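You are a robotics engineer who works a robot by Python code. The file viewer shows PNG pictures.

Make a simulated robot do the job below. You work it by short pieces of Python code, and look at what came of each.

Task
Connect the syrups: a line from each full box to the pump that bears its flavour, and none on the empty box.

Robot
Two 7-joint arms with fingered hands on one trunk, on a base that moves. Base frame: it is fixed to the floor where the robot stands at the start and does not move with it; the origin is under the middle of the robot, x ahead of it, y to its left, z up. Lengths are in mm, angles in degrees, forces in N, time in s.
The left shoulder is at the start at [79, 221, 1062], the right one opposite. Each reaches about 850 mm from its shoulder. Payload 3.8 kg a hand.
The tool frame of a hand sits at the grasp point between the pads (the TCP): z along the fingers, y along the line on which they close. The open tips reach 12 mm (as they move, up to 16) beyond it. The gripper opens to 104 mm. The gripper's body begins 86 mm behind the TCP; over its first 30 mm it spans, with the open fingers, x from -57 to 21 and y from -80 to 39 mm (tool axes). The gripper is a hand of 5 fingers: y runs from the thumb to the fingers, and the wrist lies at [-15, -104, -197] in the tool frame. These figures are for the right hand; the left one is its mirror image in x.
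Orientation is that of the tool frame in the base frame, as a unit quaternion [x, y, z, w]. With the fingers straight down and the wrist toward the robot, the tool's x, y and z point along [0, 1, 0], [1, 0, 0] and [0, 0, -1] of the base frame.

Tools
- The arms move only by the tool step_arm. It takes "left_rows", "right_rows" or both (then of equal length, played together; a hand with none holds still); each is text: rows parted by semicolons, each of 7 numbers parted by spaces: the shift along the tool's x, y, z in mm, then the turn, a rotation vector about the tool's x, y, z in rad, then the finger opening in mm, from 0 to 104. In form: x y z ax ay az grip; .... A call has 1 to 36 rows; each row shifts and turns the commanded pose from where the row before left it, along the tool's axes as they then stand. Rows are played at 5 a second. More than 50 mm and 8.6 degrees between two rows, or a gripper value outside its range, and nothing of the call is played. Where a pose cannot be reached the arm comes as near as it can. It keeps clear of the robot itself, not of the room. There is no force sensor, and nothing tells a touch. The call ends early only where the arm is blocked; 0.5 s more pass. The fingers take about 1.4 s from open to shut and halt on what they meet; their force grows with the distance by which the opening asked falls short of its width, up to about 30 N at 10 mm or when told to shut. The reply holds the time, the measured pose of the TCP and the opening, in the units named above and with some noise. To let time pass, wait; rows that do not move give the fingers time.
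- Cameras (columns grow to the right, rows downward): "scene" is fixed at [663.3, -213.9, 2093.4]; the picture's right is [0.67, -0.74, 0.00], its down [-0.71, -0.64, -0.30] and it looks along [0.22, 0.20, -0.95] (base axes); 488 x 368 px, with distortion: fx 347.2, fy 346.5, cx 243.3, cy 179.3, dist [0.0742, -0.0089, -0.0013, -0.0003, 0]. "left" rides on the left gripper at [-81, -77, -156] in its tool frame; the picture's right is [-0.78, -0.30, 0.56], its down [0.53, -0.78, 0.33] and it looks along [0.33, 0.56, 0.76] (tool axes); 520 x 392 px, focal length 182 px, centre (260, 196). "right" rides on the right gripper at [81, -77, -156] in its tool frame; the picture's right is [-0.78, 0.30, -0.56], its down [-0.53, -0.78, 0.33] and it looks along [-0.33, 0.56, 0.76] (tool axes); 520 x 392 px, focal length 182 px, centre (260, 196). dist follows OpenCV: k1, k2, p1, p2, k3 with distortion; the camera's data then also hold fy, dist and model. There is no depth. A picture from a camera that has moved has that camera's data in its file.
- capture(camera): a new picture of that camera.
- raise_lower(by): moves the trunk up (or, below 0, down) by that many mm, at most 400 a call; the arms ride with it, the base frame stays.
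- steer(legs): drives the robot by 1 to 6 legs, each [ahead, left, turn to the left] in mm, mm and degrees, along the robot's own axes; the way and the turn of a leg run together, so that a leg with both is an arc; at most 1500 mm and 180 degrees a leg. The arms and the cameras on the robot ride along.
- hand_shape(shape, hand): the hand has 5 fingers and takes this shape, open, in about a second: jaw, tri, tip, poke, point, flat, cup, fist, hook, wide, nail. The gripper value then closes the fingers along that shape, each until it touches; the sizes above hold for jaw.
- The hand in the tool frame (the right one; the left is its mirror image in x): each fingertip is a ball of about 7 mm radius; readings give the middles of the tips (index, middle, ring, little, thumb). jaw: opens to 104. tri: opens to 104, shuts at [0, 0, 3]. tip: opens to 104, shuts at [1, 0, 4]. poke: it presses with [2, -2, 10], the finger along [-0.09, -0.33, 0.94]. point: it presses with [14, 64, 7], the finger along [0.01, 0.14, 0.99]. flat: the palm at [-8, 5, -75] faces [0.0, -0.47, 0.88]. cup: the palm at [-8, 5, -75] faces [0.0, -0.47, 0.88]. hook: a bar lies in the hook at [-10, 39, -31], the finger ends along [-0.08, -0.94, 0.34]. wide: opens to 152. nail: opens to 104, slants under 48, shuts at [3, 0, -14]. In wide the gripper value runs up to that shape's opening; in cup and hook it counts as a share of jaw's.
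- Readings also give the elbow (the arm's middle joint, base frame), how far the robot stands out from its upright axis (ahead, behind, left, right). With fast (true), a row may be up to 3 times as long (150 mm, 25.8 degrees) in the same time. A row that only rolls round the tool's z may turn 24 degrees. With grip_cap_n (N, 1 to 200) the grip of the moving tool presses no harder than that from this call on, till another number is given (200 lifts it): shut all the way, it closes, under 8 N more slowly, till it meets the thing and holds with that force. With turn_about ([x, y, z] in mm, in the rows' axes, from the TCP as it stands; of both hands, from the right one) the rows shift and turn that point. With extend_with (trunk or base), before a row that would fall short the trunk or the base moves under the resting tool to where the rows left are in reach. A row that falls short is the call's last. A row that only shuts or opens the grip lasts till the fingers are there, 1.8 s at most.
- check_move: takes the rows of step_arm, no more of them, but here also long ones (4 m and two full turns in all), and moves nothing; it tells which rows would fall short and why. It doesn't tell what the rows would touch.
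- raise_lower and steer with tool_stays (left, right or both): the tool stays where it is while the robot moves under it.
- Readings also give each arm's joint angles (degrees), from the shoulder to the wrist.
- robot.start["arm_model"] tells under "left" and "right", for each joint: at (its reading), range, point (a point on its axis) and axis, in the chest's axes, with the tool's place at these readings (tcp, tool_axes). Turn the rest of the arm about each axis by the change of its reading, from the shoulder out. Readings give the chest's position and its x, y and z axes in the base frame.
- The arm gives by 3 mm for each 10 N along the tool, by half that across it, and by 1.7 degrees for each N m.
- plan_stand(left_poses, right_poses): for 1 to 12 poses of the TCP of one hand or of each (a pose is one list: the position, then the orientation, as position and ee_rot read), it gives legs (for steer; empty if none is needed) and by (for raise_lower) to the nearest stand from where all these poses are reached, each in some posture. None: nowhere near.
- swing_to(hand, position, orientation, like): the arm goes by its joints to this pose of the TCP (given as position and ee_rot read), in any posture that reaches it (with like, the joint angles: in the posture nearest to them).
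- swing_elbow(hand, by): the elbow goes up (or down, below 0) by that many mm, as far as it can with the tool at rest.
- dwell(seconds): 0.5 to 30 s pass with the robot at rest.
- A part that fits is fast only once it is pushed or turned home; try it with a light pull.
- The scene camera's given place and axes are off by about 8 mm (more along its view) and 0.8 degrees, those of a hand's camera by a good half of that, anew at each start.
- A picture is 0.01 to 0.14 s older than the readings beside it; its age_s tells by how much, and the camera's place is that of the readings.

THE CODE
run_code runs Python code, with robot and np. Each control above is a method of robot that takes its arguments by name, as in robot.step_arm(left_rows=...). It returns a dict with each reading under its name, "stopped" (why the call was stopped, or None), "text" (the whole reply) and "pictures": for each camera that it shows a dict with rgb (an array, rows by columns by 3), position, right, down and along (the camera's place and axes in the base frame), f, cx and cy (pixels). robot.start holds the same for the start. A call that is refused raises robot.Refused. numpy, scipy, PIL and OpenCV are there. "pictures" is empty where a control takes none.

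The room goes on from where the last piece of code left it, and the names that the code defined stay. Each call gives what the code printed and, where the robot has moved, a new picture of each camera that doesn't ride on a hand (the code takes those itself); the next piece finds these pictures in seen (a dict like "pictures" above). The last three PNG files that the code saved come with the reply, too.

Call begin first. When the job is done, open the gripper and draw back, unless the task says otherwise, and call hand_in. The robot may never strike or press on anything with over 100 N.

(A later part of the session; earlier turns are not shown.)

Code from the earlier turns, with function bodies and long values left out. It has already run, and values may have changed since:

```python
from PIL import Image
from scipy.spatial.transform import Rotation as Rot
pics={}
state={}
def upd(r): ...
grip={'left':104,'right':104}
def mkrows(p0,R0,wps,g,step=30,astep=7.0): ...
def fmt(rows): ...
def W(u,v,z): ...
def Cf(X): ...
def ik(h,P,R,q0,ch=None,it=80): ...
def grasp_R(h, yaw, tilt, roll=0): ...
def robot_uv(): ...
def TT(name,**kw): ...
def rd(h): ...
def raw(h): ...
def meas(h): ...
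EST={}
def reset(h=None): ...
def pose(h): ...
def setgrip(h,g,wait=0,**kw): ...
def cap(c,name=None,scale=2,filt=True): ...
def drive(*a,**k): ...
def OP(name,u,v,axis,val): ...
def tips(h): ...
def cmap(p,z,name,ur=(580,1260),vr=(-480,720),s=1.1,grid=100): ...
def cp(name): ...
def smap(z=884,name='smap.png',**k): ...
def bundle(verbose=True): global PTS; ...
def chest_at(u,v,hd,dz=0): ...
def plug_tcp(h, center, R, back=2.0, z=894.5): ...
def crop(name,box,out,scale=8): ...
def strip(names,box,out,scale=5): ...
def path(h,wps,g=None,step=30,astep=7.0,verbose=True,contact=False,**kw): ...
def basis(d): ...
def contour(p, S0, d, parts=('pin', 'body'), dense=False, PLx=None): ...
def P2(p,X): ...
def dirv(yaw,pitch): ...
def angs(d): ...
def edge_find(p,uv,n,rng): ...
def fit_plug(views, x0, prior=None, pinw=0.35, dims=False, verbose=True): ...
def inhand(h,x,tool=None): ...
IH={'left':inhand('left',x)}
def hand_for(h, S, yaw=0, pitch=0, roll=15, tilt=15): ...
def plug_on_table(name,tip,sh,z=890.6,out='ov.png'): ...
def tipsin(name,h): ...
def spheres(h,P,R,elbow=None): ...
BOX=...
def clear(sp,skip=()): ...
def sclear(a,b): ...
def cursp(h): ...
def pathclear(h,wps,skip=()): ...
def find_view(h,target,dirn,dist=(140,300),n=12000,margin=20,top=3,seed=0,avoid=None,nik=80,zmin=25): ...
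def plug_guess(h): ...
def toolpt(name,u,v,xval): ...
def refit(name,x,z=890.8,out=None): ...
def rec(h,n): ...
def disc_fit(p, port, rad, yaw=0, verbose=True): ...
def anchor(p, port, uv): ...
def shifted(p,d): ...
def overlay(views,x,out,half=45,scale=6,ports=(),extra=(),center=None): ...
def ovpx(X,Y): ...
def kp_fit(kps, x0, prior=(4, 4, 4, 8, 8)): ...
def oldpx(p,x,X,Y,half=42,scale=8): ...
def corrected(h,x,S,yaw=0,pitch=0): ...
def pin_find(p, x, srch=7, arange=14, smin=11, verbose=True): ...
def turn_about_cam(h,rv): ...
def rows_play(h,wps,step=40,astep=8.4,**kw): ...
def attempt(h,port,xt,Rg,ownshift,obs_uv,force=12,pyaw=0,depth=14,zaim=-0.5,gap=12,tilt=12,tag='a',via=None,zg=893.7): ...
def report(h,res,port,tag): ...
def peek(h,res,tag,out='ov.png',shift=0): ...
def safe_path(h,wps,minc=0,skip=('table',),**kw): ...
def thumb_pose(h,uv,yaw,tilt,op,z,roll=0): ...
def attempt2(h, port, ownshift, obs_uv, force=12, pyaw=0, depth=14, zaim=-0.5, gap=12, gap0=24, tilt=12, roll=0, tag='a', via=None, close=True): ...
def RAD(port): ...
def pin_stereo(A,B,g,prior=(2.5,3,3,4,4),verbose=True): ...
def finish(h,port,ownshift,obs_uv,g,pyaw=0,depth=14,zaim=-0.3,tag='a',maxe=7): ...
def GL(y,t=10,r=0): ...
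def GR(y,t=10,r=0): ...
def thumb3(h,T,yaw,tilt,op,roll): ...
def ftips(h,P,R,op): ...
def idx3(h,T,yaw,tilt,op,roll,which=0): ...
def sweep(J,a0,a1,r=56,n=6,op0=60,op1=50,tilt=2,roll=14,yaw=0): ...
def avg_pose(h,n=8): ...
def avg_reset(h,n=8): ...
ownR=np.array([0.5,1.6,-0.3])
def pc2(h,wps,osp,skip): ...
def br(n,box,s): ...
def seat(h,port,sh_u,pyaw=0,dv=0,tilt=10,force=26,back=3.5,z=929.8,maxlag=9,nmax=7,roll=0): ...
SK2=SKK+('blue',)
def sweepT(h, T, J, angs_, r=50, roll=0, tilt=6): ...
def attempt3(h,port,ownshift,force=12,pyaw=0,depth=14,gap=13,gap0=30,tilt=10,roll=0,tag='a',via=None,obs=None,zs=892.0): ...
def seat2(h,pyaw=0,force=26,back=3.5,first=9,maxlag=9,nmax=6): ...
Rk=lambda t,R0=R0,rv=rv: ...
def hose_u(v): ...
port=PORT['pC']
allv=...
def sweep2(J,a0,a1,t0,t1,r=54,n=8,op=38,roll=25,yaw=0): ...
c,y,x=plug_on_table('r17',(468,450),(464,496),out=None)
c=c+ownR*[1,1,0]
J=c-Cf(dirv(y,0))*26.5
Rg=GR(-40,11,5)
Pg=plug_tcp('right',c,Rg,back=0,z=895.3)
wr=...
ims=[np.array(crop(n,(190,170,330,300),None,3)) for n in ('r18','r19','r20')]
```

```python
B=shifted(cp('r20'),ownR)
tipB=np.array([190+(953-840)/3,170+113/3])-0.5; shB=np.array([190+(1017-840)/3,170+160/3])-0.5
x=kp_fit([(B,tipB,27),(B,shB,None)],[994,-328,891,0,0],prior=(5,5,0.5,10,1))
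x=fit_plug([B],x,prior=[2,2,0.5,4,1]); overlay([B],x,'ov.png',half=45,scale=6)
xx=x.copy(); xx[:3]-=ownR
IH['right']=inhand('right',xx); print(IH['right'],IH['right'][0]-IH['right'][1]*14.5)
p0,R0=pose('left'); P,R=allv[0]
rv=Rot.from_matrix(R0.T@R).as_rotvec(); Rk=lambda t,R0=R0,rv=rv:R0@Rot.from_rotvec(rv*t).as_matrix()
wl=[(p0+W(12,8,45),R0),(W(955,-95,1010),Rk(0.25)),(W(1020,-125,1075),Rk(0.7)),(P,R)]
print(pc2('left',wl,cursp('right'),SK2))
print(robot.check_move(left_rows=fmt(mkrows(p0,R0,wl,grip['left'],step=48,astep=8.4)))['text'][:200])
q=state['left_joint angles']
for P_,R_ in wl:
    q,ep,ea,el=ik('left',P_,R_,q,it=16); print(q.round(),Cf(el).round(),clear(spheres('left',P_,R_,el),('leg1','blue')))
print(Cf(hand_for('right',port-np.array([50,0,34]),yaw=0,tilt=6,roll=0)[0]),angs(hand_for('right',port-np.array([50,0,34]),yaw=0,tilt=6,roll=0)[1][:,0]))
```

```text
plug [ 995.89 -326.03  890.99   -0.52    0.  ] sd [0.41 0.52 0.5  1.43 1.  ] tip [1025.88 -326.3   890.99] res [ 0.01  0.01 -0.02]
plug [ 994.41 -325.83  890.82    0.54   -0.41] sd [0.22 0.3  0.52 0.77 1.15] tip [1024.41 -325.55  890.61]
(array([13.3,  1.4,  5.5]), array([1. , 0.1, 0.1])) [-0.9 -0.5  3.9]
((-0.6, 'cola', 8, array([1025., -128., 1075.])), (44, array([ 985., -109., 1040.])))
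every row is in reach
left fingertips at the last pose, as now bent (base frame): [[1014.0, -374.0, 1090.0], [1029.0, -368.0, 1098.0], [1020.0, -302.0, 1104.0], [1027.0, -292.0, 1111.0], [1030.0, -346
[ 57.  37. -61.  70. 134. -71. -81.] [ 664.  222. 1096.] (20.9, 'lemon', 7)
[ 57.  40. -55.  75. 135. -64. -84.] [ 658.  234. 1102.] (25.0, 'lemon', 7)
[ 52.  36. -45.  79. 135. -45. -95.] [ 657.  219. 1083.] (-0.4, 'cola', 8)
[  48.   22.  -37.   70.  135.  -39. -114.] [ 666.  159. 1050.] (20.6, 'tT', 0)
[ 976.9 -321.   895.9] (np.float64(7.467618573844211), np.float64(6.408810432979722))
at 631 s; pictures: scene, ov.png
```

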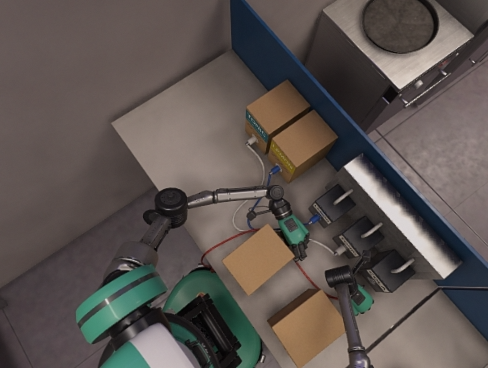

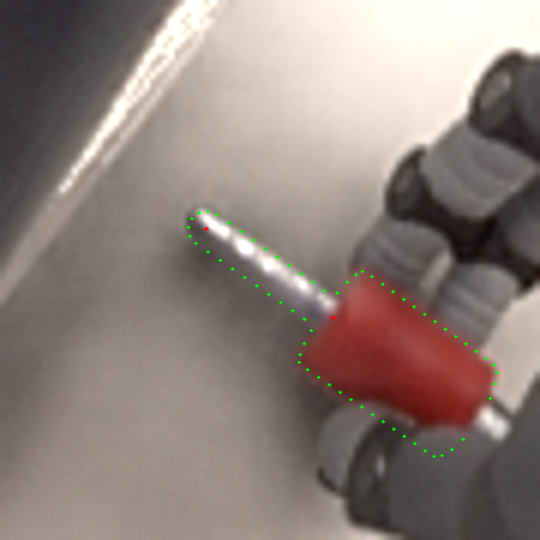

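```python
wl=[(p0+W(14,8,45),R0),(W(975,-88,1015),Rk(0.25)),(W(1048,-118,1085),Rk(0.7)),(P,R)]
cl=pc2('left',wl,cursp('right'),SK2); print(cl)
res=None
if cl[0][0]>8:
    h='right'; n=np.array([1.,0,0]); tag='f'
    r=rows_play('left',wl,step=48); ok=not r.get('stopped') and 'short' not in r['text']
    cap('left','lf1',0); cap(h,'rf1',0); print(state['right_width'],Cf(state['left_elbow']))
    uvO=disc_fit(cp('lf1'),port,15)
    B=shifted(cp('rf1'),ownR); g=plug_guess(h)+np.r_[ownR,0,0]
    a,b,s=pin_find(B,g)
    if ok and s>0.07:
        x1=kp_fit([(B,a,27),(B,b,None)],g,prior=(3,3,0.4,6,0.7))
        S=port-n*47; S[2]+=0.2
        rows_play(h,[corrected(h,x1,S,0,-0.3)],step=22)
        res=finish(h,port,ownR,uvO,np.array([*S,0,0.5]),tag=tag)
        report(h,res,port,tag)
```

```text
((8.3, 'lemon', 7, array([ 964.,  -90., 1003.])), (54, array([1074., -157., 1079.])))
15.5 [ 666.5  166.5 1057. ]
disc shift px [-3.78  1.8 ] radius 15.11 rms 0.11
pin score 0.214 shift [0.  0.5] turn -3.5
plug [ 994.18 -326.94  890.83    3.7    -0.43] sd [0.41 0.79 0.4  2.12 0.7 ] tip [1024.12 -325.    890.61] res [ 0.03 -0.06  0.1 ]
disc shift px [-3.91  1.36] radius 14.92 rms 0.1
anchor shift [-3.5 -0.8 -1.7]
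pin score 0.192 shift [-3.  1.] turn -3.5
pin score 0.178 shift [-1.  2.] turn -9.0
plug [ 995.79 -318.35  929.57    1.29   -6.44] sd [0.33 0.86 0.7  2.22 1.85] tip [1025.59 -317.68  926.21] res [ 0.29  0.16 -0.24 -0.3   0.13  0.41]
correction [ 0.  -2.9 -0.8]
pushed 2.0 err [-1.6 -0.7 -0.8] w 6.2
at 641 s; pictures: scene, ov.png
```

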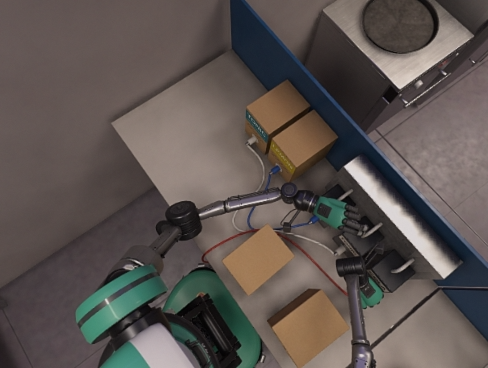

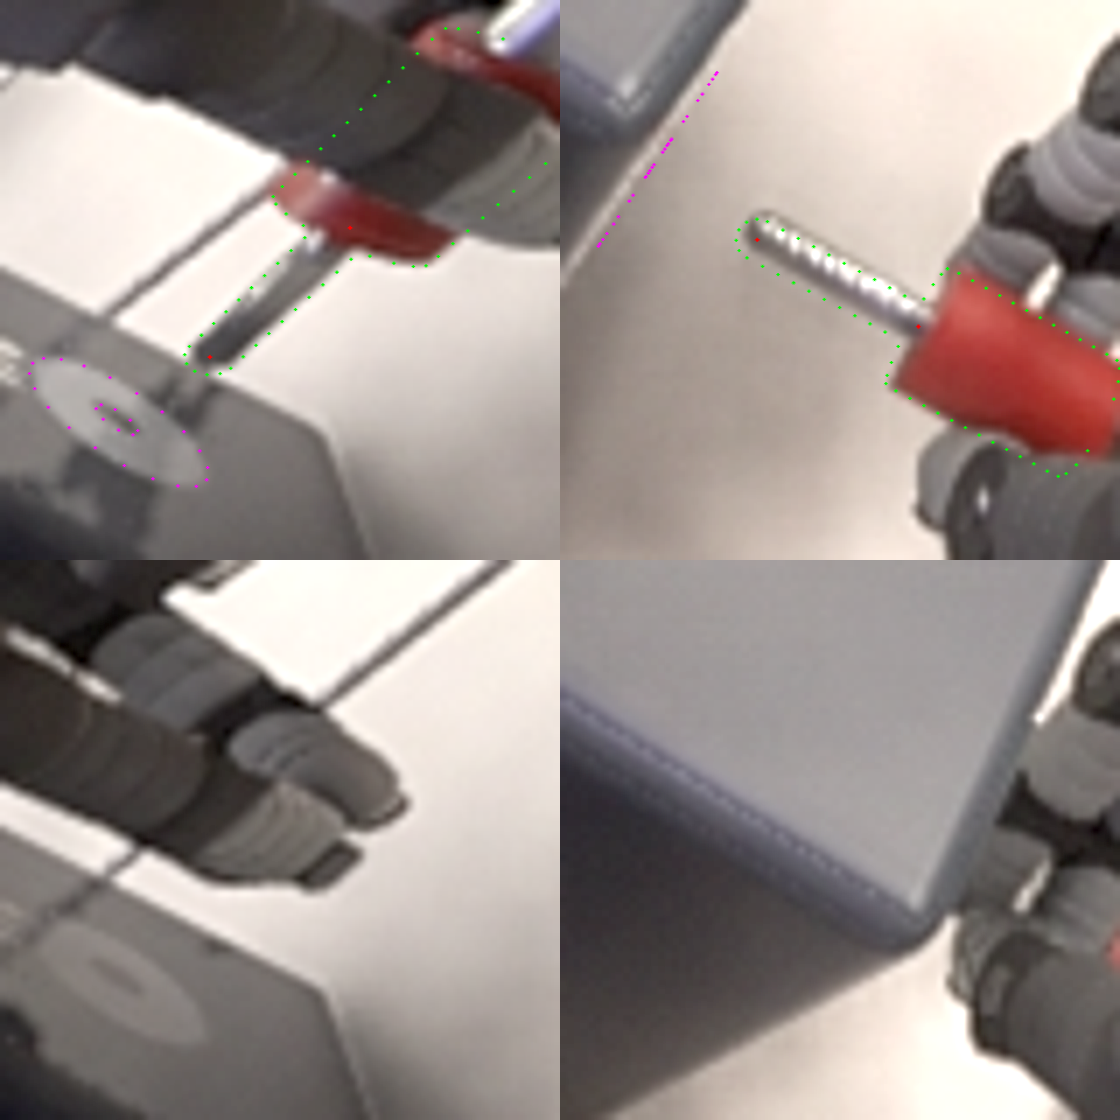

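```python
cap('right','r21',2); cap('left','l26',2); print(state['right_width'],state['right_fingertips']); smap(ur=(560,1140),vr=(-480,380),s=1.5)
```

```text
6.2 [[6.5, 6.6, 2.7], [-9.1, 4.0, 3.0], [-26.1, -5.4, -64.8], [-37.2, -5.2, -69.7], [1.2, -4.4, 0.2]]
at 643 s; pictures: r21.png, l26.png, smap.png
```

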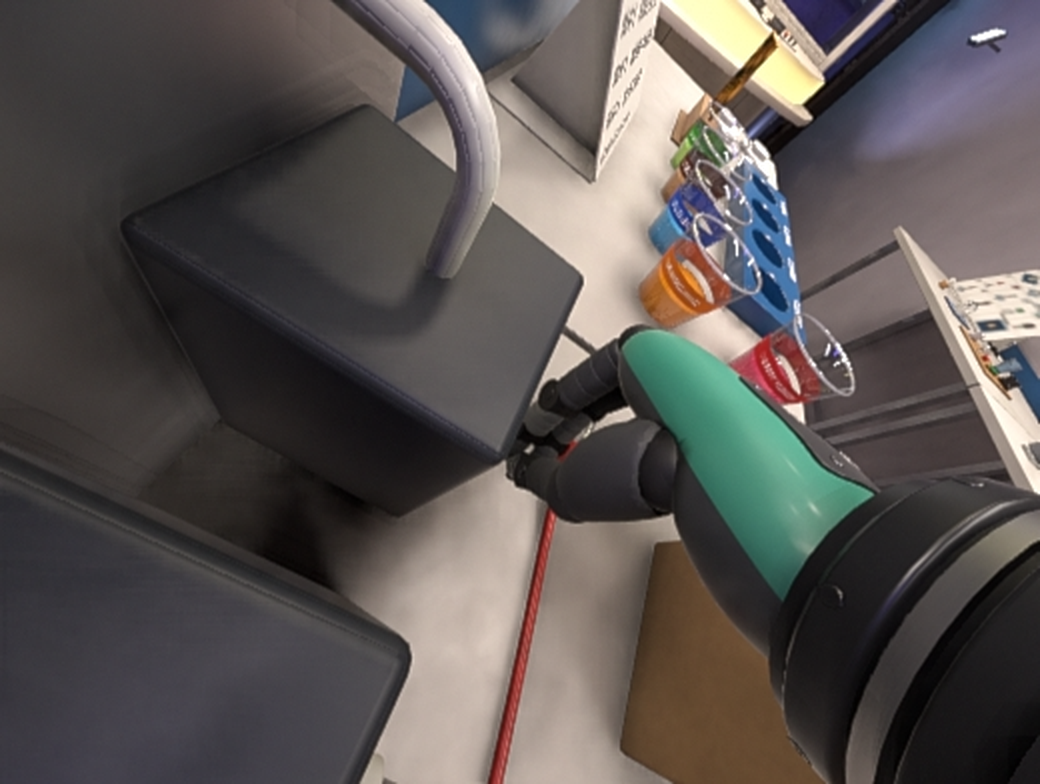

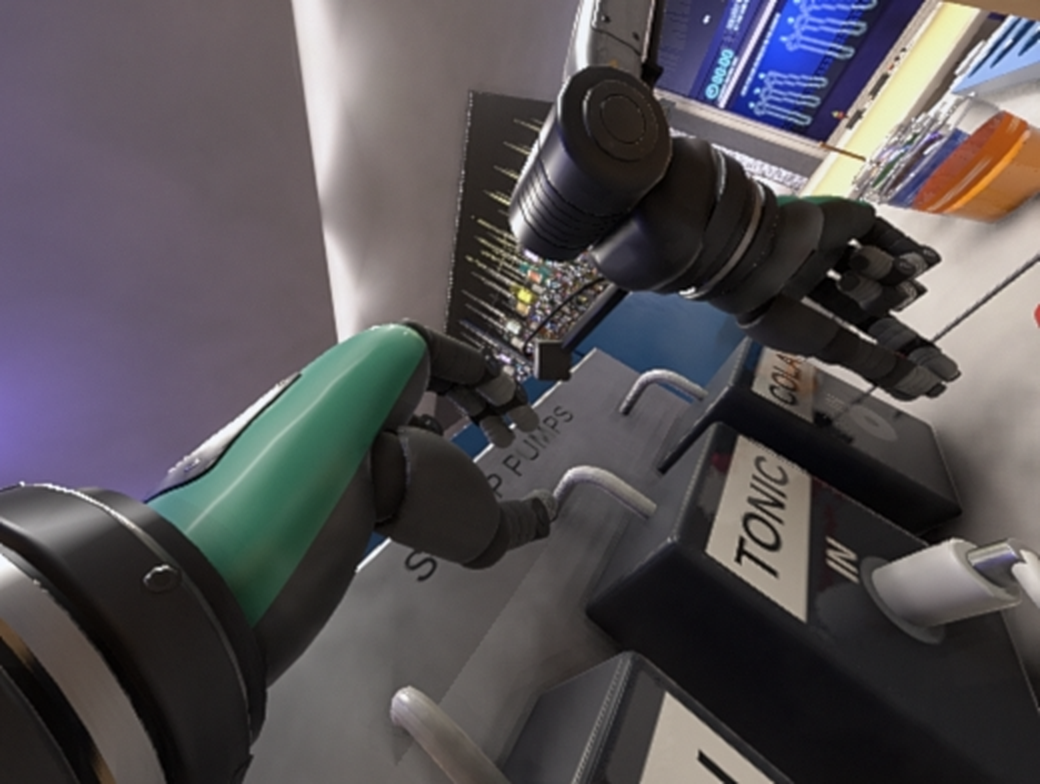

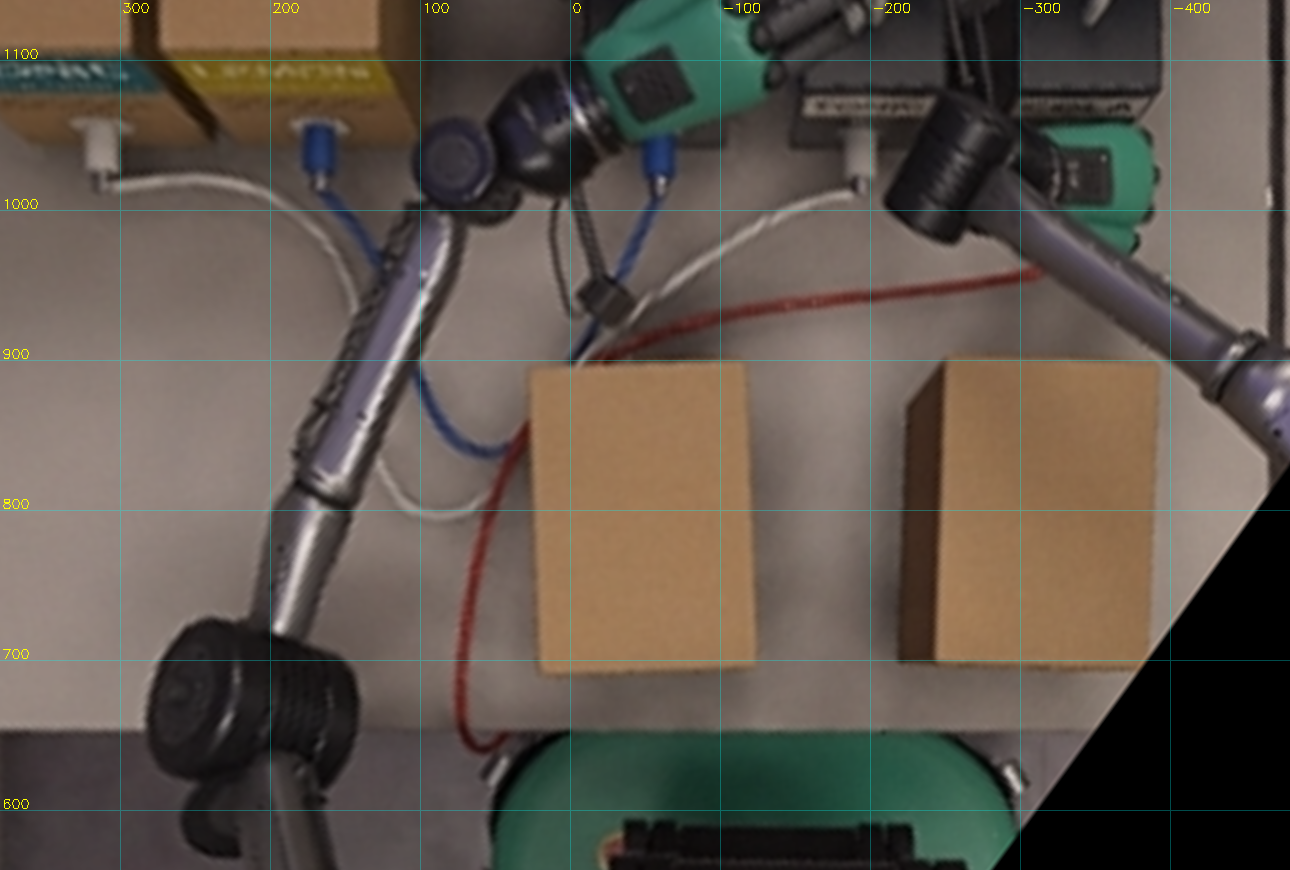

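```python
r=safe_path('right',[(W(990,-325,945),GR(0,7,4),37),(W(965,-355,960),GR(-20,9,4),37)],minc=3,skip=SK2,step=15); upd(robot.dwell(seconds=0.5)); avg_reset('right',5)
cap('right','r22',2)
```

```text
path clearance (10.6, 'pC', 3, array([1007., -324.,  931.])) other arm 31
right uvz [ 962.5 -356.2  958. ] err [-2.5 -1.2 -2. ] ang [-0.1 -0.4  0.1] w 36.3 q [103, 23, -116, 77, -95, 98, -16] elb [724, -470, 1266] t 644.1
right avg - est [-2.  -1.  -1.8] [-0.   0.1 -0.4] t 644.6
at 645 s; pictures: scene, r22.png
```

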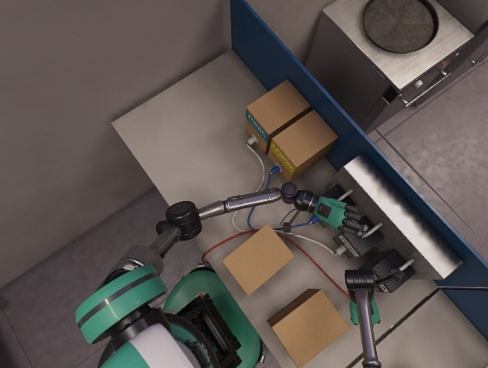

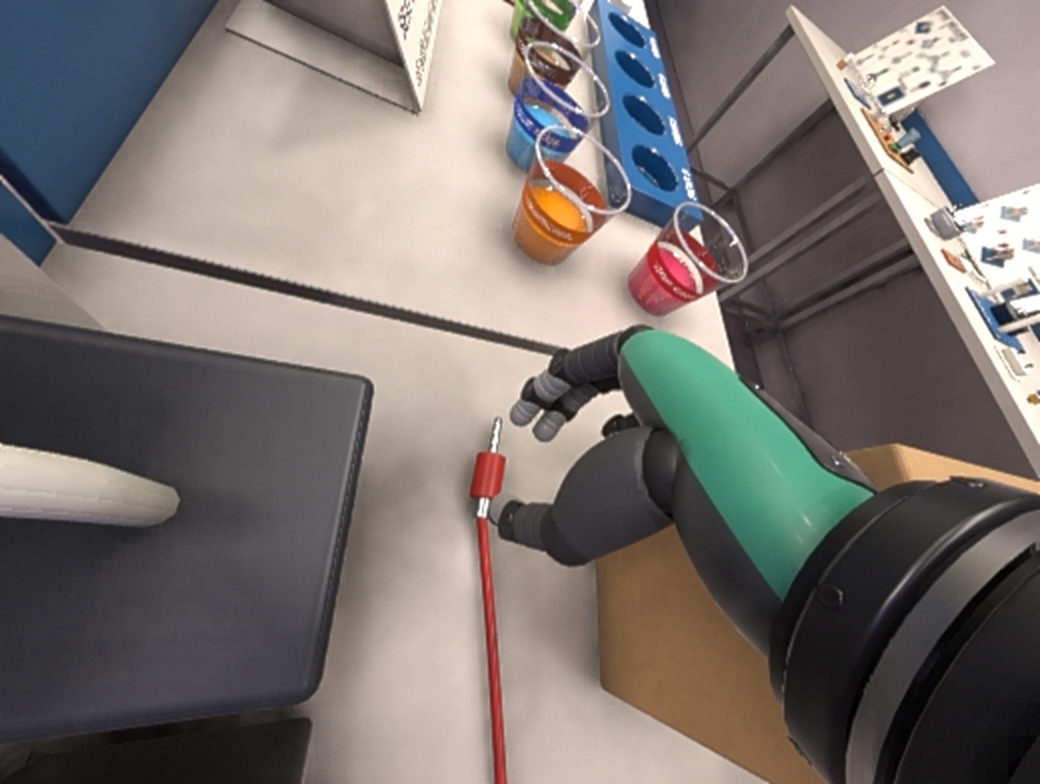

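```python
c,y,x=plug_on_table('r22',(498,418),(492,456),out=None); c=c+ownR*[1,1,0]; J=c-Cf(dirv(y,0))*26.5; print('c',c,'J',J)
for yw in (-45,-55,-65,-75):
    for tl in (3,10,16):
        R=GR(yw,tl,2); P=plug_tcp('right',c,R,back=0,z=894.6)
        q,ep,ea,el=ik('right',P,R,state['right_joint angles'],it=30); sp=spheres('right',P,R,el)
        print(yw,tl,q.round(),round(ep,1),round(ea,1),Cf(el).round(),clear(sp,SK2),round(sclear(sp,cursp('left'))))
```

```text
plug [ 956.63 -372.45  890.57  -97.52    3.34] sd [0.15 0.19 0.2  0.6  1.44] tip [ 952.71 -402.14  892.32]
centre [ 958.5 -358.1  890.6] yaw -97.5
c [ 959.  -356.5  890.6] J [ 962.5 -330.2  890.6]
-45 3 [  90.   13. -113.   50.  -85.  104.   -9.] 0.0 0.0 [ 737. -419. 1202.] (12.7, 'tC', 8) 43
-45 10 [  91.   14. -115.   56.  -89.  102.   -2.] 0.0 0.0 [ 737. -423. 1207.] (15.7, 'tC', 8) 37
-45 16 [  92.   14. -116.   59.  -92.  102.    5.] 0.0 0.0 [ 737. -423. 1209.] (13.4, 'empty', 2) 36
-55 3 [  88.   11. -112.   42.  -82.  106.   -5.] 0.0 0.0 [ 737. -407. 1194.] (17.0, 'pC', 5) 48
-55 10 [  89.   11. -113.   48.  -85.  105.    3.] 0.0 0.0 [ 738. -409. 1198.] (18.9, 'empty', 2) 35
-55 16 [  90.   11. -115.   51.  -88.  104.    9.] 0.0 0.0 [ 738. -407. 1200.] (16.7, 'empty', 2) 28
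-65 3 [  87.    9. -110.   34.  -79.  108.    0.] 0.0 0.0 [ 737. -395. 1186.] (8.8, 'tC', 7) 58
-65 10 [  87.    8. -112.   39.  -82.  107.    7.] 0.0 0.0 [ 738. -394. 1189.] (14.4, 'pC', 6) 40
-65 16 [  87.    7. -113.   41.  -85.  107.   12.] 0.0 0.0 [ 738. -389. 1189.] (14.9, 'pC', 6) 28
-75 3 [  85.    6. -108.   26.  -77.  109.    5.] 0.0 0.0 [ 737. -380. 1177.] (-1.0, 'tC', 7) 71
-75 10 [  85.    5. -109.   28.  -80.  109.   10.] 0.0 0.0 [ 737. -375. 1178.] (7.1, 'tC', 7) 50
-75 16 [  85.    3. -111.   28.  -83.  110.   14.] 0.0 0.0 [ 736. -365. 1176.] (5.9, 'pC', 6) 34
at 645 s; pictures: none, as the robot has not moved
```

```python
Rg=GR(-68,8,2); Pg=plug_tcp('right',c,Rg,back=0,z=894.8)
r=safe_path('right',[(Pg+W(0,0,45),Rg,38),(Pg,Rg,38)],minc=3,skip=SK2,step=8,contact=True); print(tips('right')[[0,1,4]])
cap('right','r18',0)
setgrip('right',0,grip_cap_n=9); cap('right','r19',0)
if 13<state['right_width']<26:
    wr=[(W(965,-362,895.3),GR(-40,8,1)),(W(975,-345,895.2),GR(-12,7,0)),(W(980,-330,895),GR(9,5,0))]
    r=safe_path('right',wr,minc=2,skip=SK2,step=10,contact=True)
    setgrip('right',26); upd(robot.dwell(seconds=0.5))
cap('right','r20',0)
ims=[np.array(crop(n,(190,170,330,300),None,3)) for n in ('r18','r19','r20')]
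Image.fromarray(np.concatenate(ims,1)).save('c.png')
```

```text
path clearance (12.0, 'pC', 5, array([ 959., -356.,  895.])) other arm 37
right uvz [ 959.7 -356.5  895.3] err [ 0.9 -0.3  0.5] ang [0.  0.1 0.3] w 38.0 q [87, 7, -112, 34, -80, 108, 6] elb [736, -386, 1187] t 647.8
[[ 938.  -374.6  890.6]
 [ 932.1 -358.7  888.5]
 [ 984.3 -346.2  892.9]]
right width 20.2 tips [[8.1, 18.8, 3.7], [-9.5, 8.6, 4.7], [-24.1, -7.0, -54.7], [-36.5, -7.9, -62.4], [-0.3, -24.0, 3.3]]
path clearance (0.3, 'tC', 8, array([ 968., -357.,  895.])) other arm 37
Traceback (most recent call last):
  File "code174", line 8, in <module>
    r=safe_path('right',wr,minc=2,skip=SK2,step=10,contact=True)
  File "code78", line 6, in safe_path
    if c<minc: raise Exception('too tight')
               ^^^^^^^^^^^^^^^^^^^^^^^^^^^^
Exception: too tight
at 649 s; pictures: scene
```

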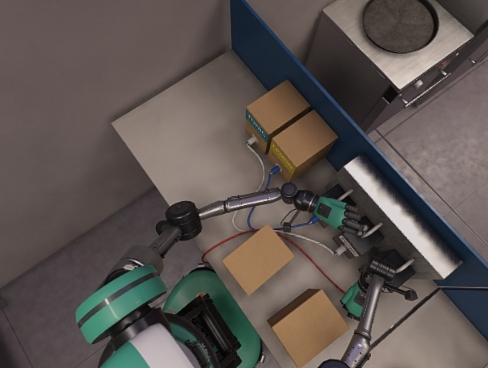

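```python
wr=[(W(955,-360,895.3),GR(-42,10,1)),(W(962,-348,895.2),GR(-15,8,0)),(W(980,-330,895),GR(9,5,0))]
r=safe_path('right',wr,minc=2,skip=SK2,step=10,contact=True); cap('right','r19b',0)
setgrip('right',26); upd(robot.dwell(seconds=0.5))
cap('right','r20',0)
ims=[np.array(crop(n,(190,170,330,300),None,3)) for n in ('r19','r19b','r20')]
Image.fromarray(np.concatenate(ims,1)).save('c.png')
```

```text
path clearance (11.4, 'empty', 7, array([ 980., -330.,  895.])) other arm 38
right uvz [ 981.9 -329.6  897. ] err [1.9 0.4 2. ] ang [0.1 0.2 0.4] w 16.2 q [100, 18, -124, 76, -104, 86, -37] elb [736, -443, 1246] t 651.7
right width 25.3 tips [[7.5, 21.3, 3.9], [-8.7, 13.2, 4.5], [-25.2, -3.6, -66.5], [-37.2, -5.6, -70.9], [1.0, -25.8, 2.0]]
at 653 s; pictures: scene, c.png
```

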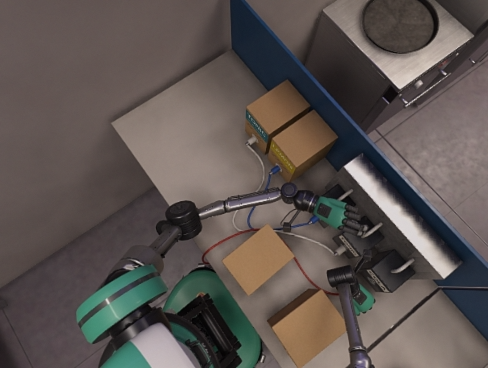

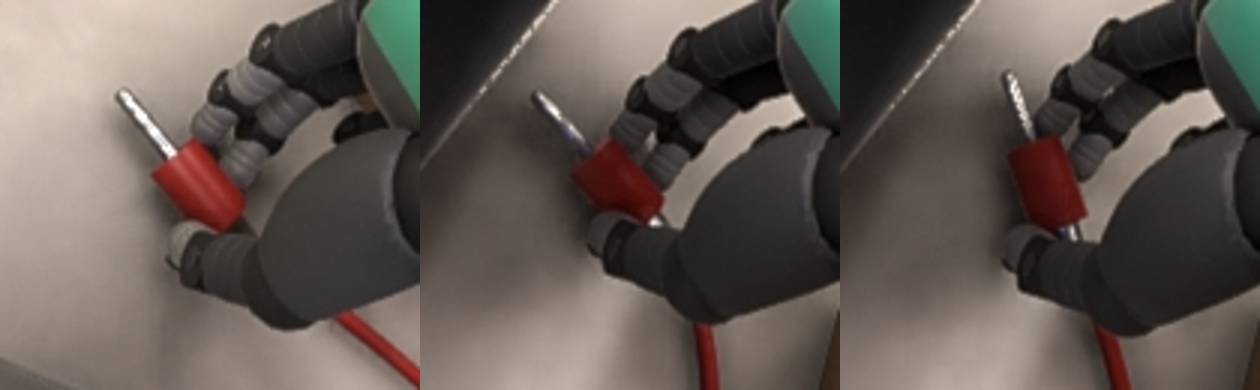

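```python
cap('right','r20',2); B=shifted(cp('r20'),ownR)
tipB=np.array([190+(1008-840)/3,170+77/3])-0.5; shB=np.array([190+(1033-840)/3,170+143/3])-0.5
x=kp_fit([(B,tipB,27),(B,shB,None)],[994,-338,891,-37,0],prior=(5,5,0.5,10,1))
x=fit_plug([B],x,prior=[2,2,0.5,4,1]); overlay([B],x,'ov.png',half=45,scale=7)
d=Cf(dirv(x[3],0)); c=x[:3]-d*14.5; J=x[:3]-d*41; print(c,J)
tp=tips('right')[[0,1,4]]; print(tp); print([(round((t-c)@d,1),round((t-c)@Cf(dirv(x[3]+90,0)),1)) for t in tp])
print(Cf(pose('right')[0]),Cf(avg_pose('right',4)[0]))
```

```text
plug [ 994.14 -336.32  890.99  -36.31   -0.01] sd [0.5  0.6  0.5  1.69 1.  ] tip [1018.31 -354.08  890.98] res [ 0.   -0.01 -0.01]
plug [ 992.78 -338.82  886.52  -39.54   -5.84] sd [0.29 0.5  0.87 0.7  0.99] tip [1015.8  -357.82  883.47]
[ 981.6 -329.6  886.5] [ 961.2 -312.7  886.5]
[[ 991.  -349.8  891.8]
 [ 973.9 -344.3  889.8]
 [ 977.  -304.7  891.6]]
[(np.float64(20.2), np.float64(-9.6)), (np.float64(3.4), np.float64(-16.3)), (np.float64(-19.4), np.float64(16.3))]
[ 980. -330.  895.] [ 981.6 -329.   895.8]
at 654 s; pictures: r20.png, ov.png
```

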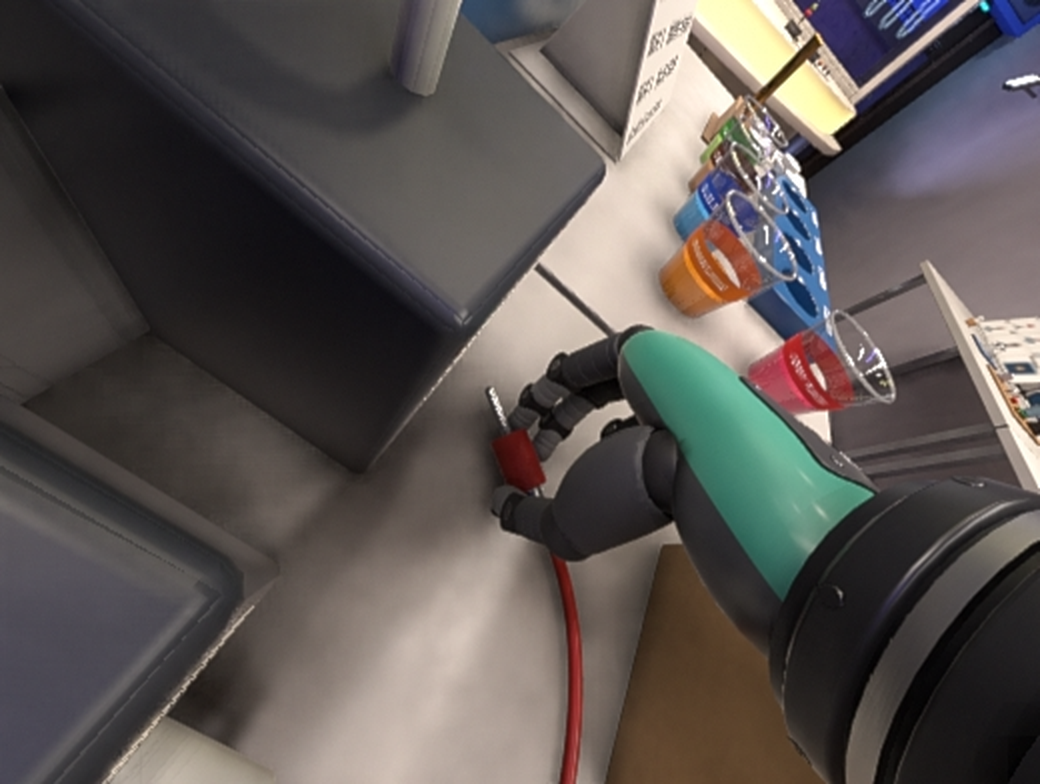

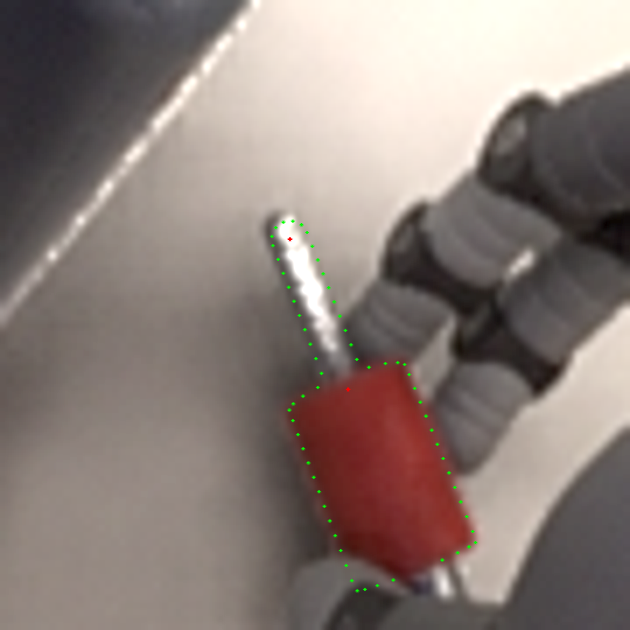

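```python
EST['right'][0]=avg_pose('right',4)[0]*np.array([1,1,0])+np.array([0,0,895.0])
setgrip('right',0,grip_cap_n=5)
p,R=pose('right'); print(clear(spheres('right',p+W(-8,-3,0),R),SK2))
dsh=W(-17,-6,0)
# turn the hand a little as it goes back, so that the wrist keeps off the empty box
R1=GR(-3,5,0); r=safe_path('right',[(p+dsh,R1)],minc=3,skip=SK2,step=6,contact=True)
cap('right','r21',0)
B=shifted(cp('r21'),ownR); crop('r21',(190,170,330,300),'c.png',6)
```

```text
right width 25.4 tips [[9.0, 21.1, 3.1], [-9.3, 11.3, 3.8], [-24.3, -5.4, -62.5], [-36.9, -6.7, -66.8], [0.4, -24.3, 4.0]]
(5.3, 'empty', 7)
path clearance (13.2, 'empty', 7, array([ 980., -330.,  895.])) other arm 54
right uvz [ 964.2 -334.8  896.1] err [-0.4  0.2  1.1] ang [ 0.3 -0.1  0.2] w 26.8 q [99, 17, -122, 75, -100, 91, -28] elb [734, -440, 1239] t 655.9
at 656 s; pictures: scene, c.png
```

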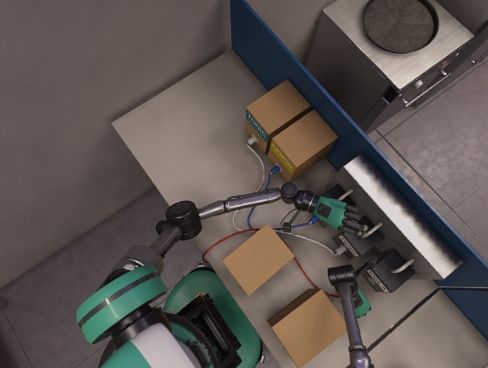

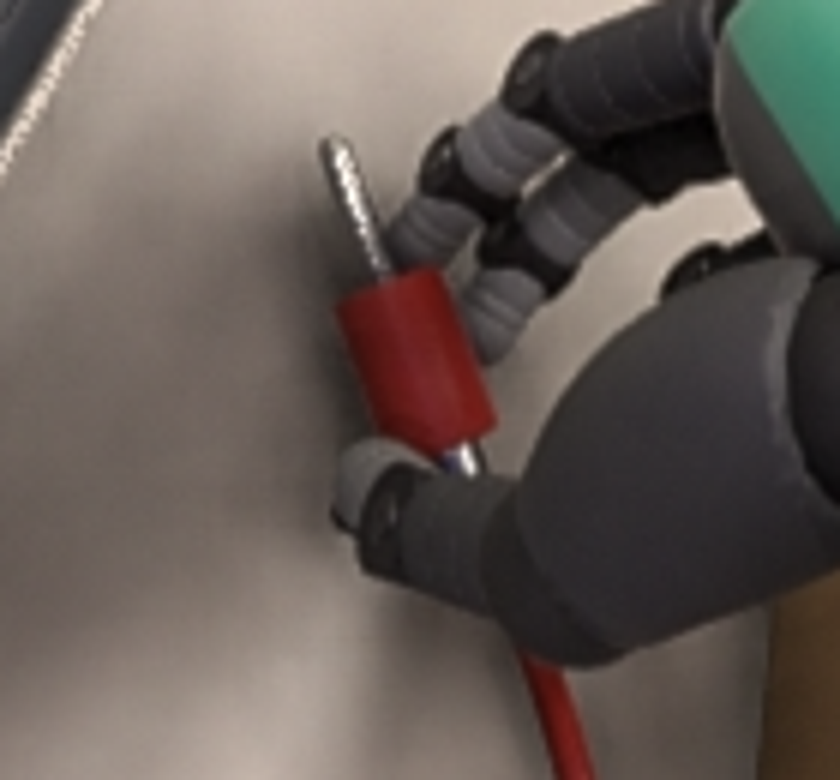

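```python
tipB=np.array([190+337/6,170+150/6])-0.5; shB=np.array([190+388/6,170+288/6])-0.5
x=kp_fit([(B,tipB,27),(B,shB,None)],[975,-345,890.8,-50,0],prior=(5,5,0.1,10,0.3))
x=fit_plug([B],x,prior=[2,2,0.03,4,0.2]); d=Cf(dirv(x[3],0)); c=x[:3]-d*14.5; J=x[:3]-d*41; print(c,J)
def fence(h,c,yaw,op,tilt=8,roll=0,z=894.8,gapf=0.5):
    R=grasp_R(h,yaw,tilt,roll); s=1 if h=='right' else -1
    return plug_tcp(h,c+Cf(dirv(yaw+90*s,0))*(op/2-9.8-gapf),R,back=0,z=z),R,op
yw=x[3]-2; c2=J+Cf(dirv(yw,0))*26.5
p,R=pose('right')
wr=[(plug_tcp('right',c+Cf(dirv(-3+90,0))*3,GR(-18,6,0),back=0,z=895),GR(-18,6,0),42),fence('right',c2,yw+12,42,gapf=3),fence('right',c2,yw,36)]
r=safe_path('right',wr,minc=3,skip=SK2,step=5,astep=6,contact=True)
cap('right','r22',0); crop('r22',(190,170,330,300),'c.png',6); print(tips('right')[[0,1,4]])
```

```text
plug [ 976.94 -343.93  890.8   -48.94   -0.  ] sd [0.48 0.48 0.1  1.52 0.3 ] tip [ 996.65 -366.55  890.8 ] res [ 0.01  0.   -0.01]
plug [ 977.08 -343.59  890.8   -48.28    0.01] sd [0.11 0.12 0.03 0.4  0.2 ] tip [ 997.05 -365.98  890.81]
[ 967.4 -332.8  890.8] [ 949.8 -313.   890.8]
path clearance (-9.2, 'tC', 8, array([ 972., -328.,  895.])) other arm 3
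Traceback (most recent call last):
  File "code178", line 11, in <module>
    r=safe_path('right',wr,minc=3,skip=SK2,step=5,astep=6,contact=True)
  File "code78", line 6, in safe_path
    if c<minc: raise Exception('too tight')
               ^^^^^^^^^^^^^^^^^^^^^^^^^^^^
Exception: too tight
at 656 s; pictures: none, as the robot has not moved
```

```python
p,R=pose('left'); r=safe_path('left',[(p+W(-12,30,14),R)],minc=5,skip=SK2)
wr=[(plug_tcp('right',c+Cf(dirv(-3+90,0))*2,GR(-18,8,4),back=0,z=896),GR(-18,8,4),40),fence('right',c2,yw+12,38,gapf=3,tilt=11,roll=9,z=899),fence('right',c2,yw,32,tilt=11,roll=8,z=898.2)]
r=safe_path('right',wr,minc=3,skip=SK2,step=5,astep=6,contact=True)
cap('right','r22',0); crop('r22',(190,170,330,300),'c.png',6); print(tips('right')[[0,1,4]])
```

```text
path clearance (18.3, 'cola', 8, array([1062., -127., 1093.])) other arm 60
   !! large error
left uvz [1060.  -128.3 1089.8] err [-2.3 -1.1 -3.6] ang [ 0.3  0.2 -0.2] w 30.4 q [48, 30, -39, 77, 140, -37, -113] elb [654, 194, 1056] t 657.1
path clearance (18.7, 'empty', 7, array([ 965., -335.,  895.])) other arm 46
right uvz [ 969.9 -329.8  899.4] err [-0.7 -0.2  1.2] ang [0.2 0.  0.3] w 31.9 q [92, 13, -114, 55, -86, 99, 5] elb [739, -414, 1212] t 659.6
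[[ 959.  -351.   892.6]
 [ 948.8 -337.4  890. ]
 [ 989.9 -313.5  898.5]]
at 660 s; pictures: scene, c.png
```

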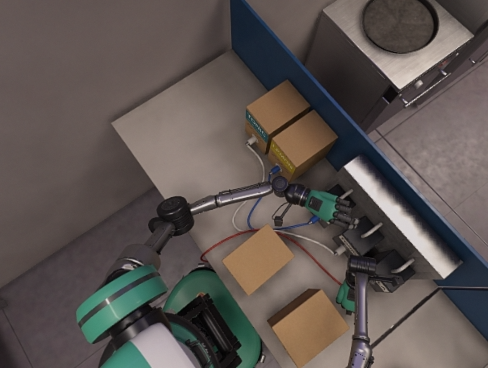

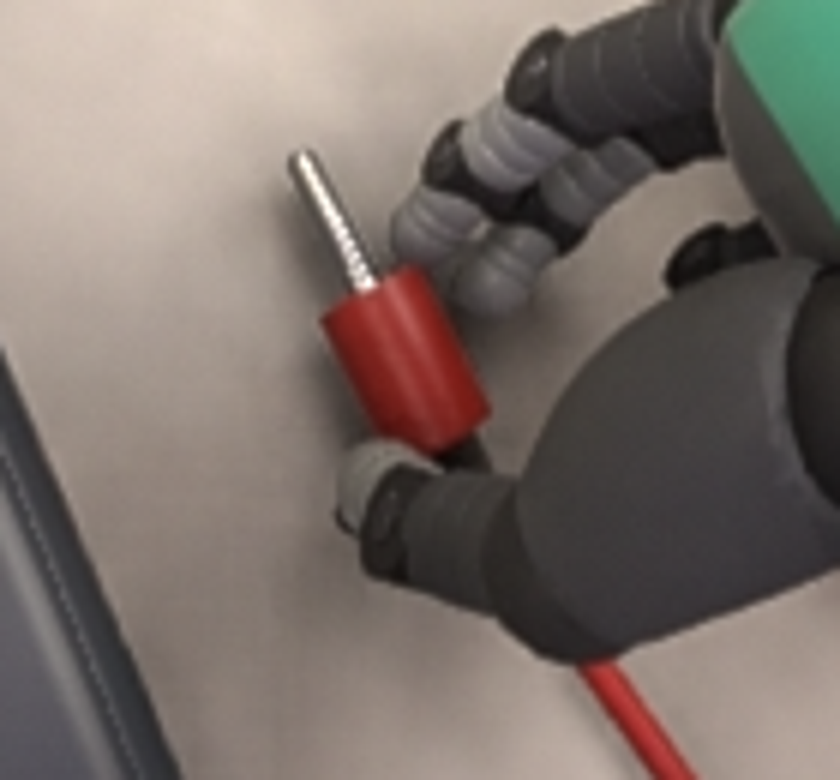

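```python
p,R=pose('right'); r=path('right',[(p+W(0,0,3),R,44)],step=3); upd(robot.dwell(seconds=0.8))
r=path('right',[(p+W(0,-5,40),R,44)],step=8); upd(robot.dwell(seconds=0.5)); avg_reset('right',5)
cap('right','r22',2)
cu,cv,ch=robot_uv()
for dz,dv in ((0,0),(-50,0),(0,-60)):
  for yw,tl,ro in ((-75,9,5),(-85,9,5),(-90,9,6),(-85,9,8)):
    R=GR(yw,tl,ro); P=plug_tcp('right',(972,-335),R,back=0,z=896)
    q,ep,ea,el=ik('right',P,R,state['right_joint angles'],ch=chest_at(cu,cv+dv,ch,dz),it=30); sp=spheres('right',P,R,el)
    print(dz,dv,yw,tl,ro,q.round(),round(ep,1),round(ea,1),Cf(el).round(),clear(sp,SK2),round(sclear(sp,cursp('left'))))
```

```text
right uvz [ 970.6 -329.7  902.6] err [ 0.1 -0.1  1.4] ang [0.2 0.  0.5] w 42.1 q [93, 13, -114, 56, -86, 99, 5] elb [739, -418, 1210] t 660.4
right uvz [ 969.3 -334.2  939.5] err [-1.2  0.4  1.3] ang [ 0.1 -0.1 -0. ] w 43.6 q [96, 15, -113, 59, -84, 102, 5] elb [738, -426, 1232] t 662.5
right avg - est [-0.8  0.1  1. ] [ 0.  -0.  -0.1] t 663.0
0 0 -75 9 5 [  84.    0. -107.   21.  -82.  108.    8.] 0.0 0.0 [ 735. -351. 1174.] (1.8, 'pC', 5) 65
0 0 -85 9 5 [  82.   -7. -105.    5.  -82.  110.    9.] 5.1 0.4 [ 728. -315. 1165.] (-4.8, 'pC', 5) 78
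0 0 -90 9 6 [  82.   -6. -104.    6.  -80.  109.   14.] 4.3 0.3 [ 729. -321. 1166.] (-5.4, 'pC', 5) 85
0 0 -85 9 8 [  85.    4. -106.   27.  -78.  105.   20.] 0.0 0.0 [ 737. -372. 1179.] (2.0, 'pC', 5) 78
-50 0 -75 9 5 [  91.    6. -109.   33.  -76.  111.   13.] 0.0 0.0 [ 741. -380. 1159.] (1.8, 'pC', 5) 65
-50 0 -85 9 5 [  89.    2. -107.   23.  -75.  113.   18.] 0.0 0.0 [ 739. -361. 1149.] (-4.8, 'pC', 5) 78
-50 0 -90 9 6 [  89.    3. -106.   24.  -74.  112.   23.] 0.0 0.0 [ 740. -367. 1150.] (-5.4, 'pC', 5) 85
-50 0 -85 9 8 [  92.    8. -108.   36.  -73.  108.   24.] 0.0 0.0 [ 740. -394. 1162.] (2.0, 'pC', 5) 78
0 -60 -75 9 5 [  82.  -15. -106.    3.  -83.  110.    5.] 10.1 0.7 [ 717. -338. 1165.] (1.8, 'pC', 5) 65
0 -60 -85 9 5 [  82.  -13. -106.    3.  -79.  110.   14.] 15.7 1.1 [ 720. -344. 1167.] (-4.8, 'pC', 5) 78
0 -60 -90 9 6 [  82.  -13. -105.    3.  -77.  109.   18.] 14.6 1.0 [ 721. -347. 1167.] (-5.4, 'pC', 5) 85
0 -60 -85 9 8 [  82.  -13. -104.    4.  -81.  108.   15.] 5.6 0.4 [ 721. -347. 1167.] (2.0, 'pC', 5) 78
at 663 s; pictures: scene, r22.png
```

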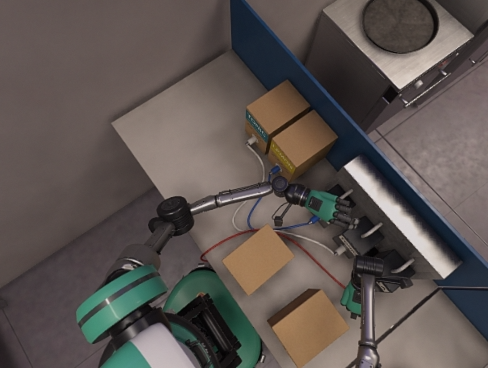

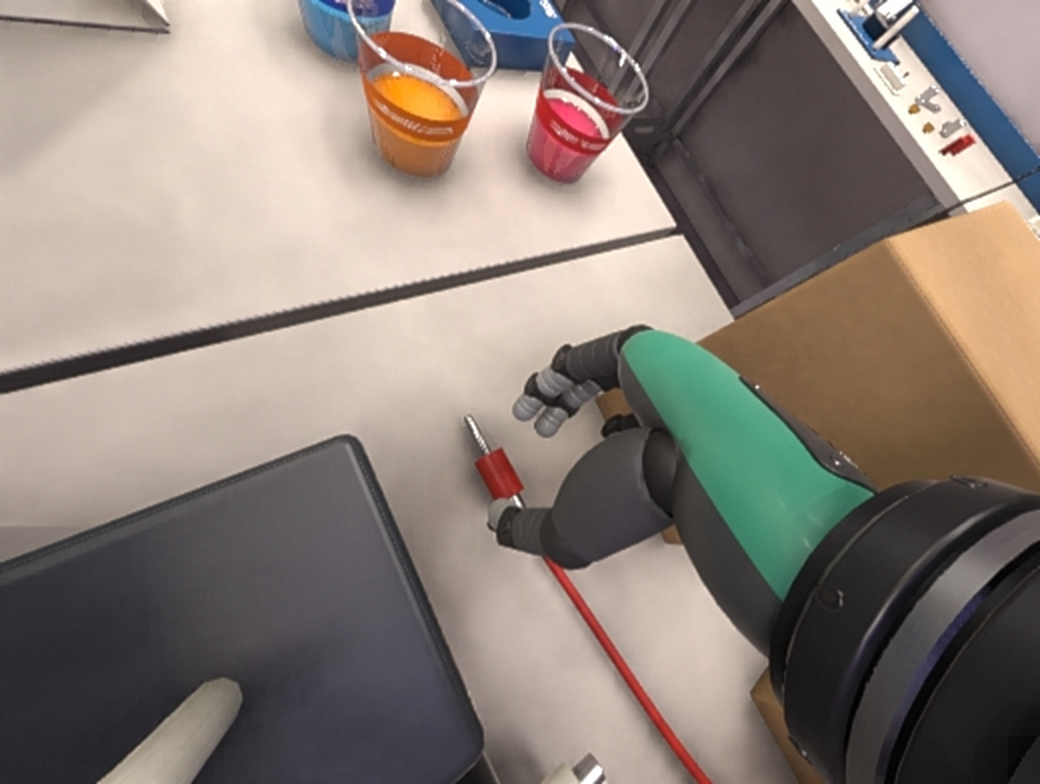

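```python
c,y,x=plug_on_table('r22',(467,416),(490,456),out=None); c=c+ownR*[1,1,0]; J=c-Cf(dirv(y,0))*26.5; print('c',c,'J',J)
T0=c+Cf(dirv(y+90,0))*21; T1=np.array([958+17.5,c[1]+1.5,0])
def th(T,yw,tl,op,ro,z=892.0): return (*thumb3('right',(T[0],T[1],z),yw,tl,op,ro),op)
wr=[th(T0,-62,9,44,4,z=930),th(T0,-62,9,44,3,z=893),th((T0+T1)/2,-70,9,40,3.5,z=893),th(T1,-85,8,32,5,z=894)]
print(pathclear('right',wr,skip=SK2))
p0,R0=pose('right'); print(robot.check_move(right_rows=fmt(mkrows(p0,R0,wr,grip['right'],step=150,astep=30)))['text'][:200])
q=state['right_joint angles']
for P,R,_ in wr:
    q,ep,ea,el=ik('right',P,R,q,it=20); print(Cf(P),q.round(),round(ep,1),Cf(el).round(),clear(spheres('right',P,R,el),SK2))
```

```text
plug [ 970.26 -346.21  890.6   -86.82    0.06] sd [0.14 0.15 0.2  0.5  0.89] tip [ 971.92 -376.17  890.63]
centre [ 969.5 -331.7  890.6] yaw -86.8
c [ 970.  -330.1  890.6] J [ 968.5 -303.7  890.6]
path clearance (13.3, 'pC', 5, array([ 952., -330.,  895.])) other arm 47
13.3
every row is in reach
right fingertips at the last pose, as now bent (base frame): [[845.0, -510.0, 889.0], [847.0, -492.0, 887.0], [880.0, -471.0, 947.0], [882.0, -460.0, 951.0], [905.0, -507.0, 894.
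[ 965.  -342.2  930.9] [  93.   10. -112.   45.  -80.  107.    7.] 0.0 [ 740. -403. 1214.] (20.8, 'pC', 4)
[ 965.  -342.2  894.4] [  88.    6. -113.   37.  -82.  106.    4.] 0.0 [ 738. -384. 1189.] (13.5, 'pC', 5)
[ 957.6 -337.6  894.3] [  87.    7. -110.   37.  -79.  107.   11.] 0.0 [ 738. -386. 1186.] (15.2, 'pC', 6)
[ 952.4 -330.2  895. ] [  86.    8. -106.   34.  -75.  106.   23.] 0.0 [ 737. -390. 1182.] (13.3, 'pC', 5)
at 663 s; pictures: scene
```

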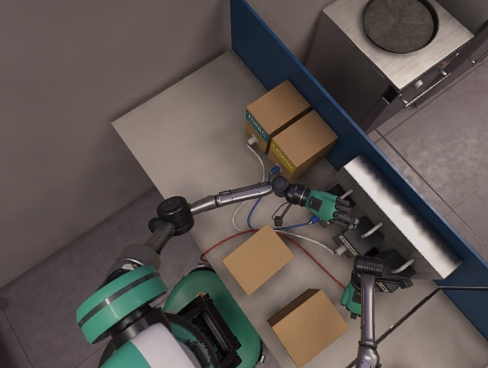

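```python
T1=np.array([963+17.5,c[1]+1.0,0])
wr=[th(T0,-66,9,44,4,z=930),th(T0,-66,9,44,3,z=894),th((T0+T1)/2,-76,9,40,4,z=894.5),th(T1,-87,8,29,5,z=895)]
r=safe_path('right',wr,minc=3,skip=SK2,step=6,astep=5,contact=True); print(tips('right')[[0,1,4]])
cap('right','r23',0); B=shifted(cp('r23'),ownR)
x=fit_plug([B],[963,c[1]-14,890.7,-88,0],prior=[4,4,0.03,8,0.2]); overlay([B],x,'ov.png',half=45,scale=7)
xx=x.copy(); xx[:3]-=ownR; s,d=inhand('right',xx,pics['r23']['tool']); print(s-d*14.5,d)
```

```text
path clearance (6.3, 'pC', 5, array([ 959., -330.,  896.])) other arm 46
right uvz [ 960.  -331.   896.2] err [ 1.2 -1.2  0.1] ang [0.1 0.2 0.2] w 30.3 q [85, 3, -107, 24, -74, 108, 20] elb [737, -369, 1178] t 666.7
[[ 939.3 -340.7  891.3]
 [ 937.7 -322.2  888.8]
 [ 980.4 -328.8  895.2]]
plug [ 962.67 -343.4   890.7   -87.7     0.  ] sd [0.11 0.14 0.03 0.4  0.2 ] tip [ 963.88 -373.38  890.7 ]
[ 0.1 -2.3  5.4] [1.  0.  0.1]
at 667 s; pictures: scene, ov.png
```

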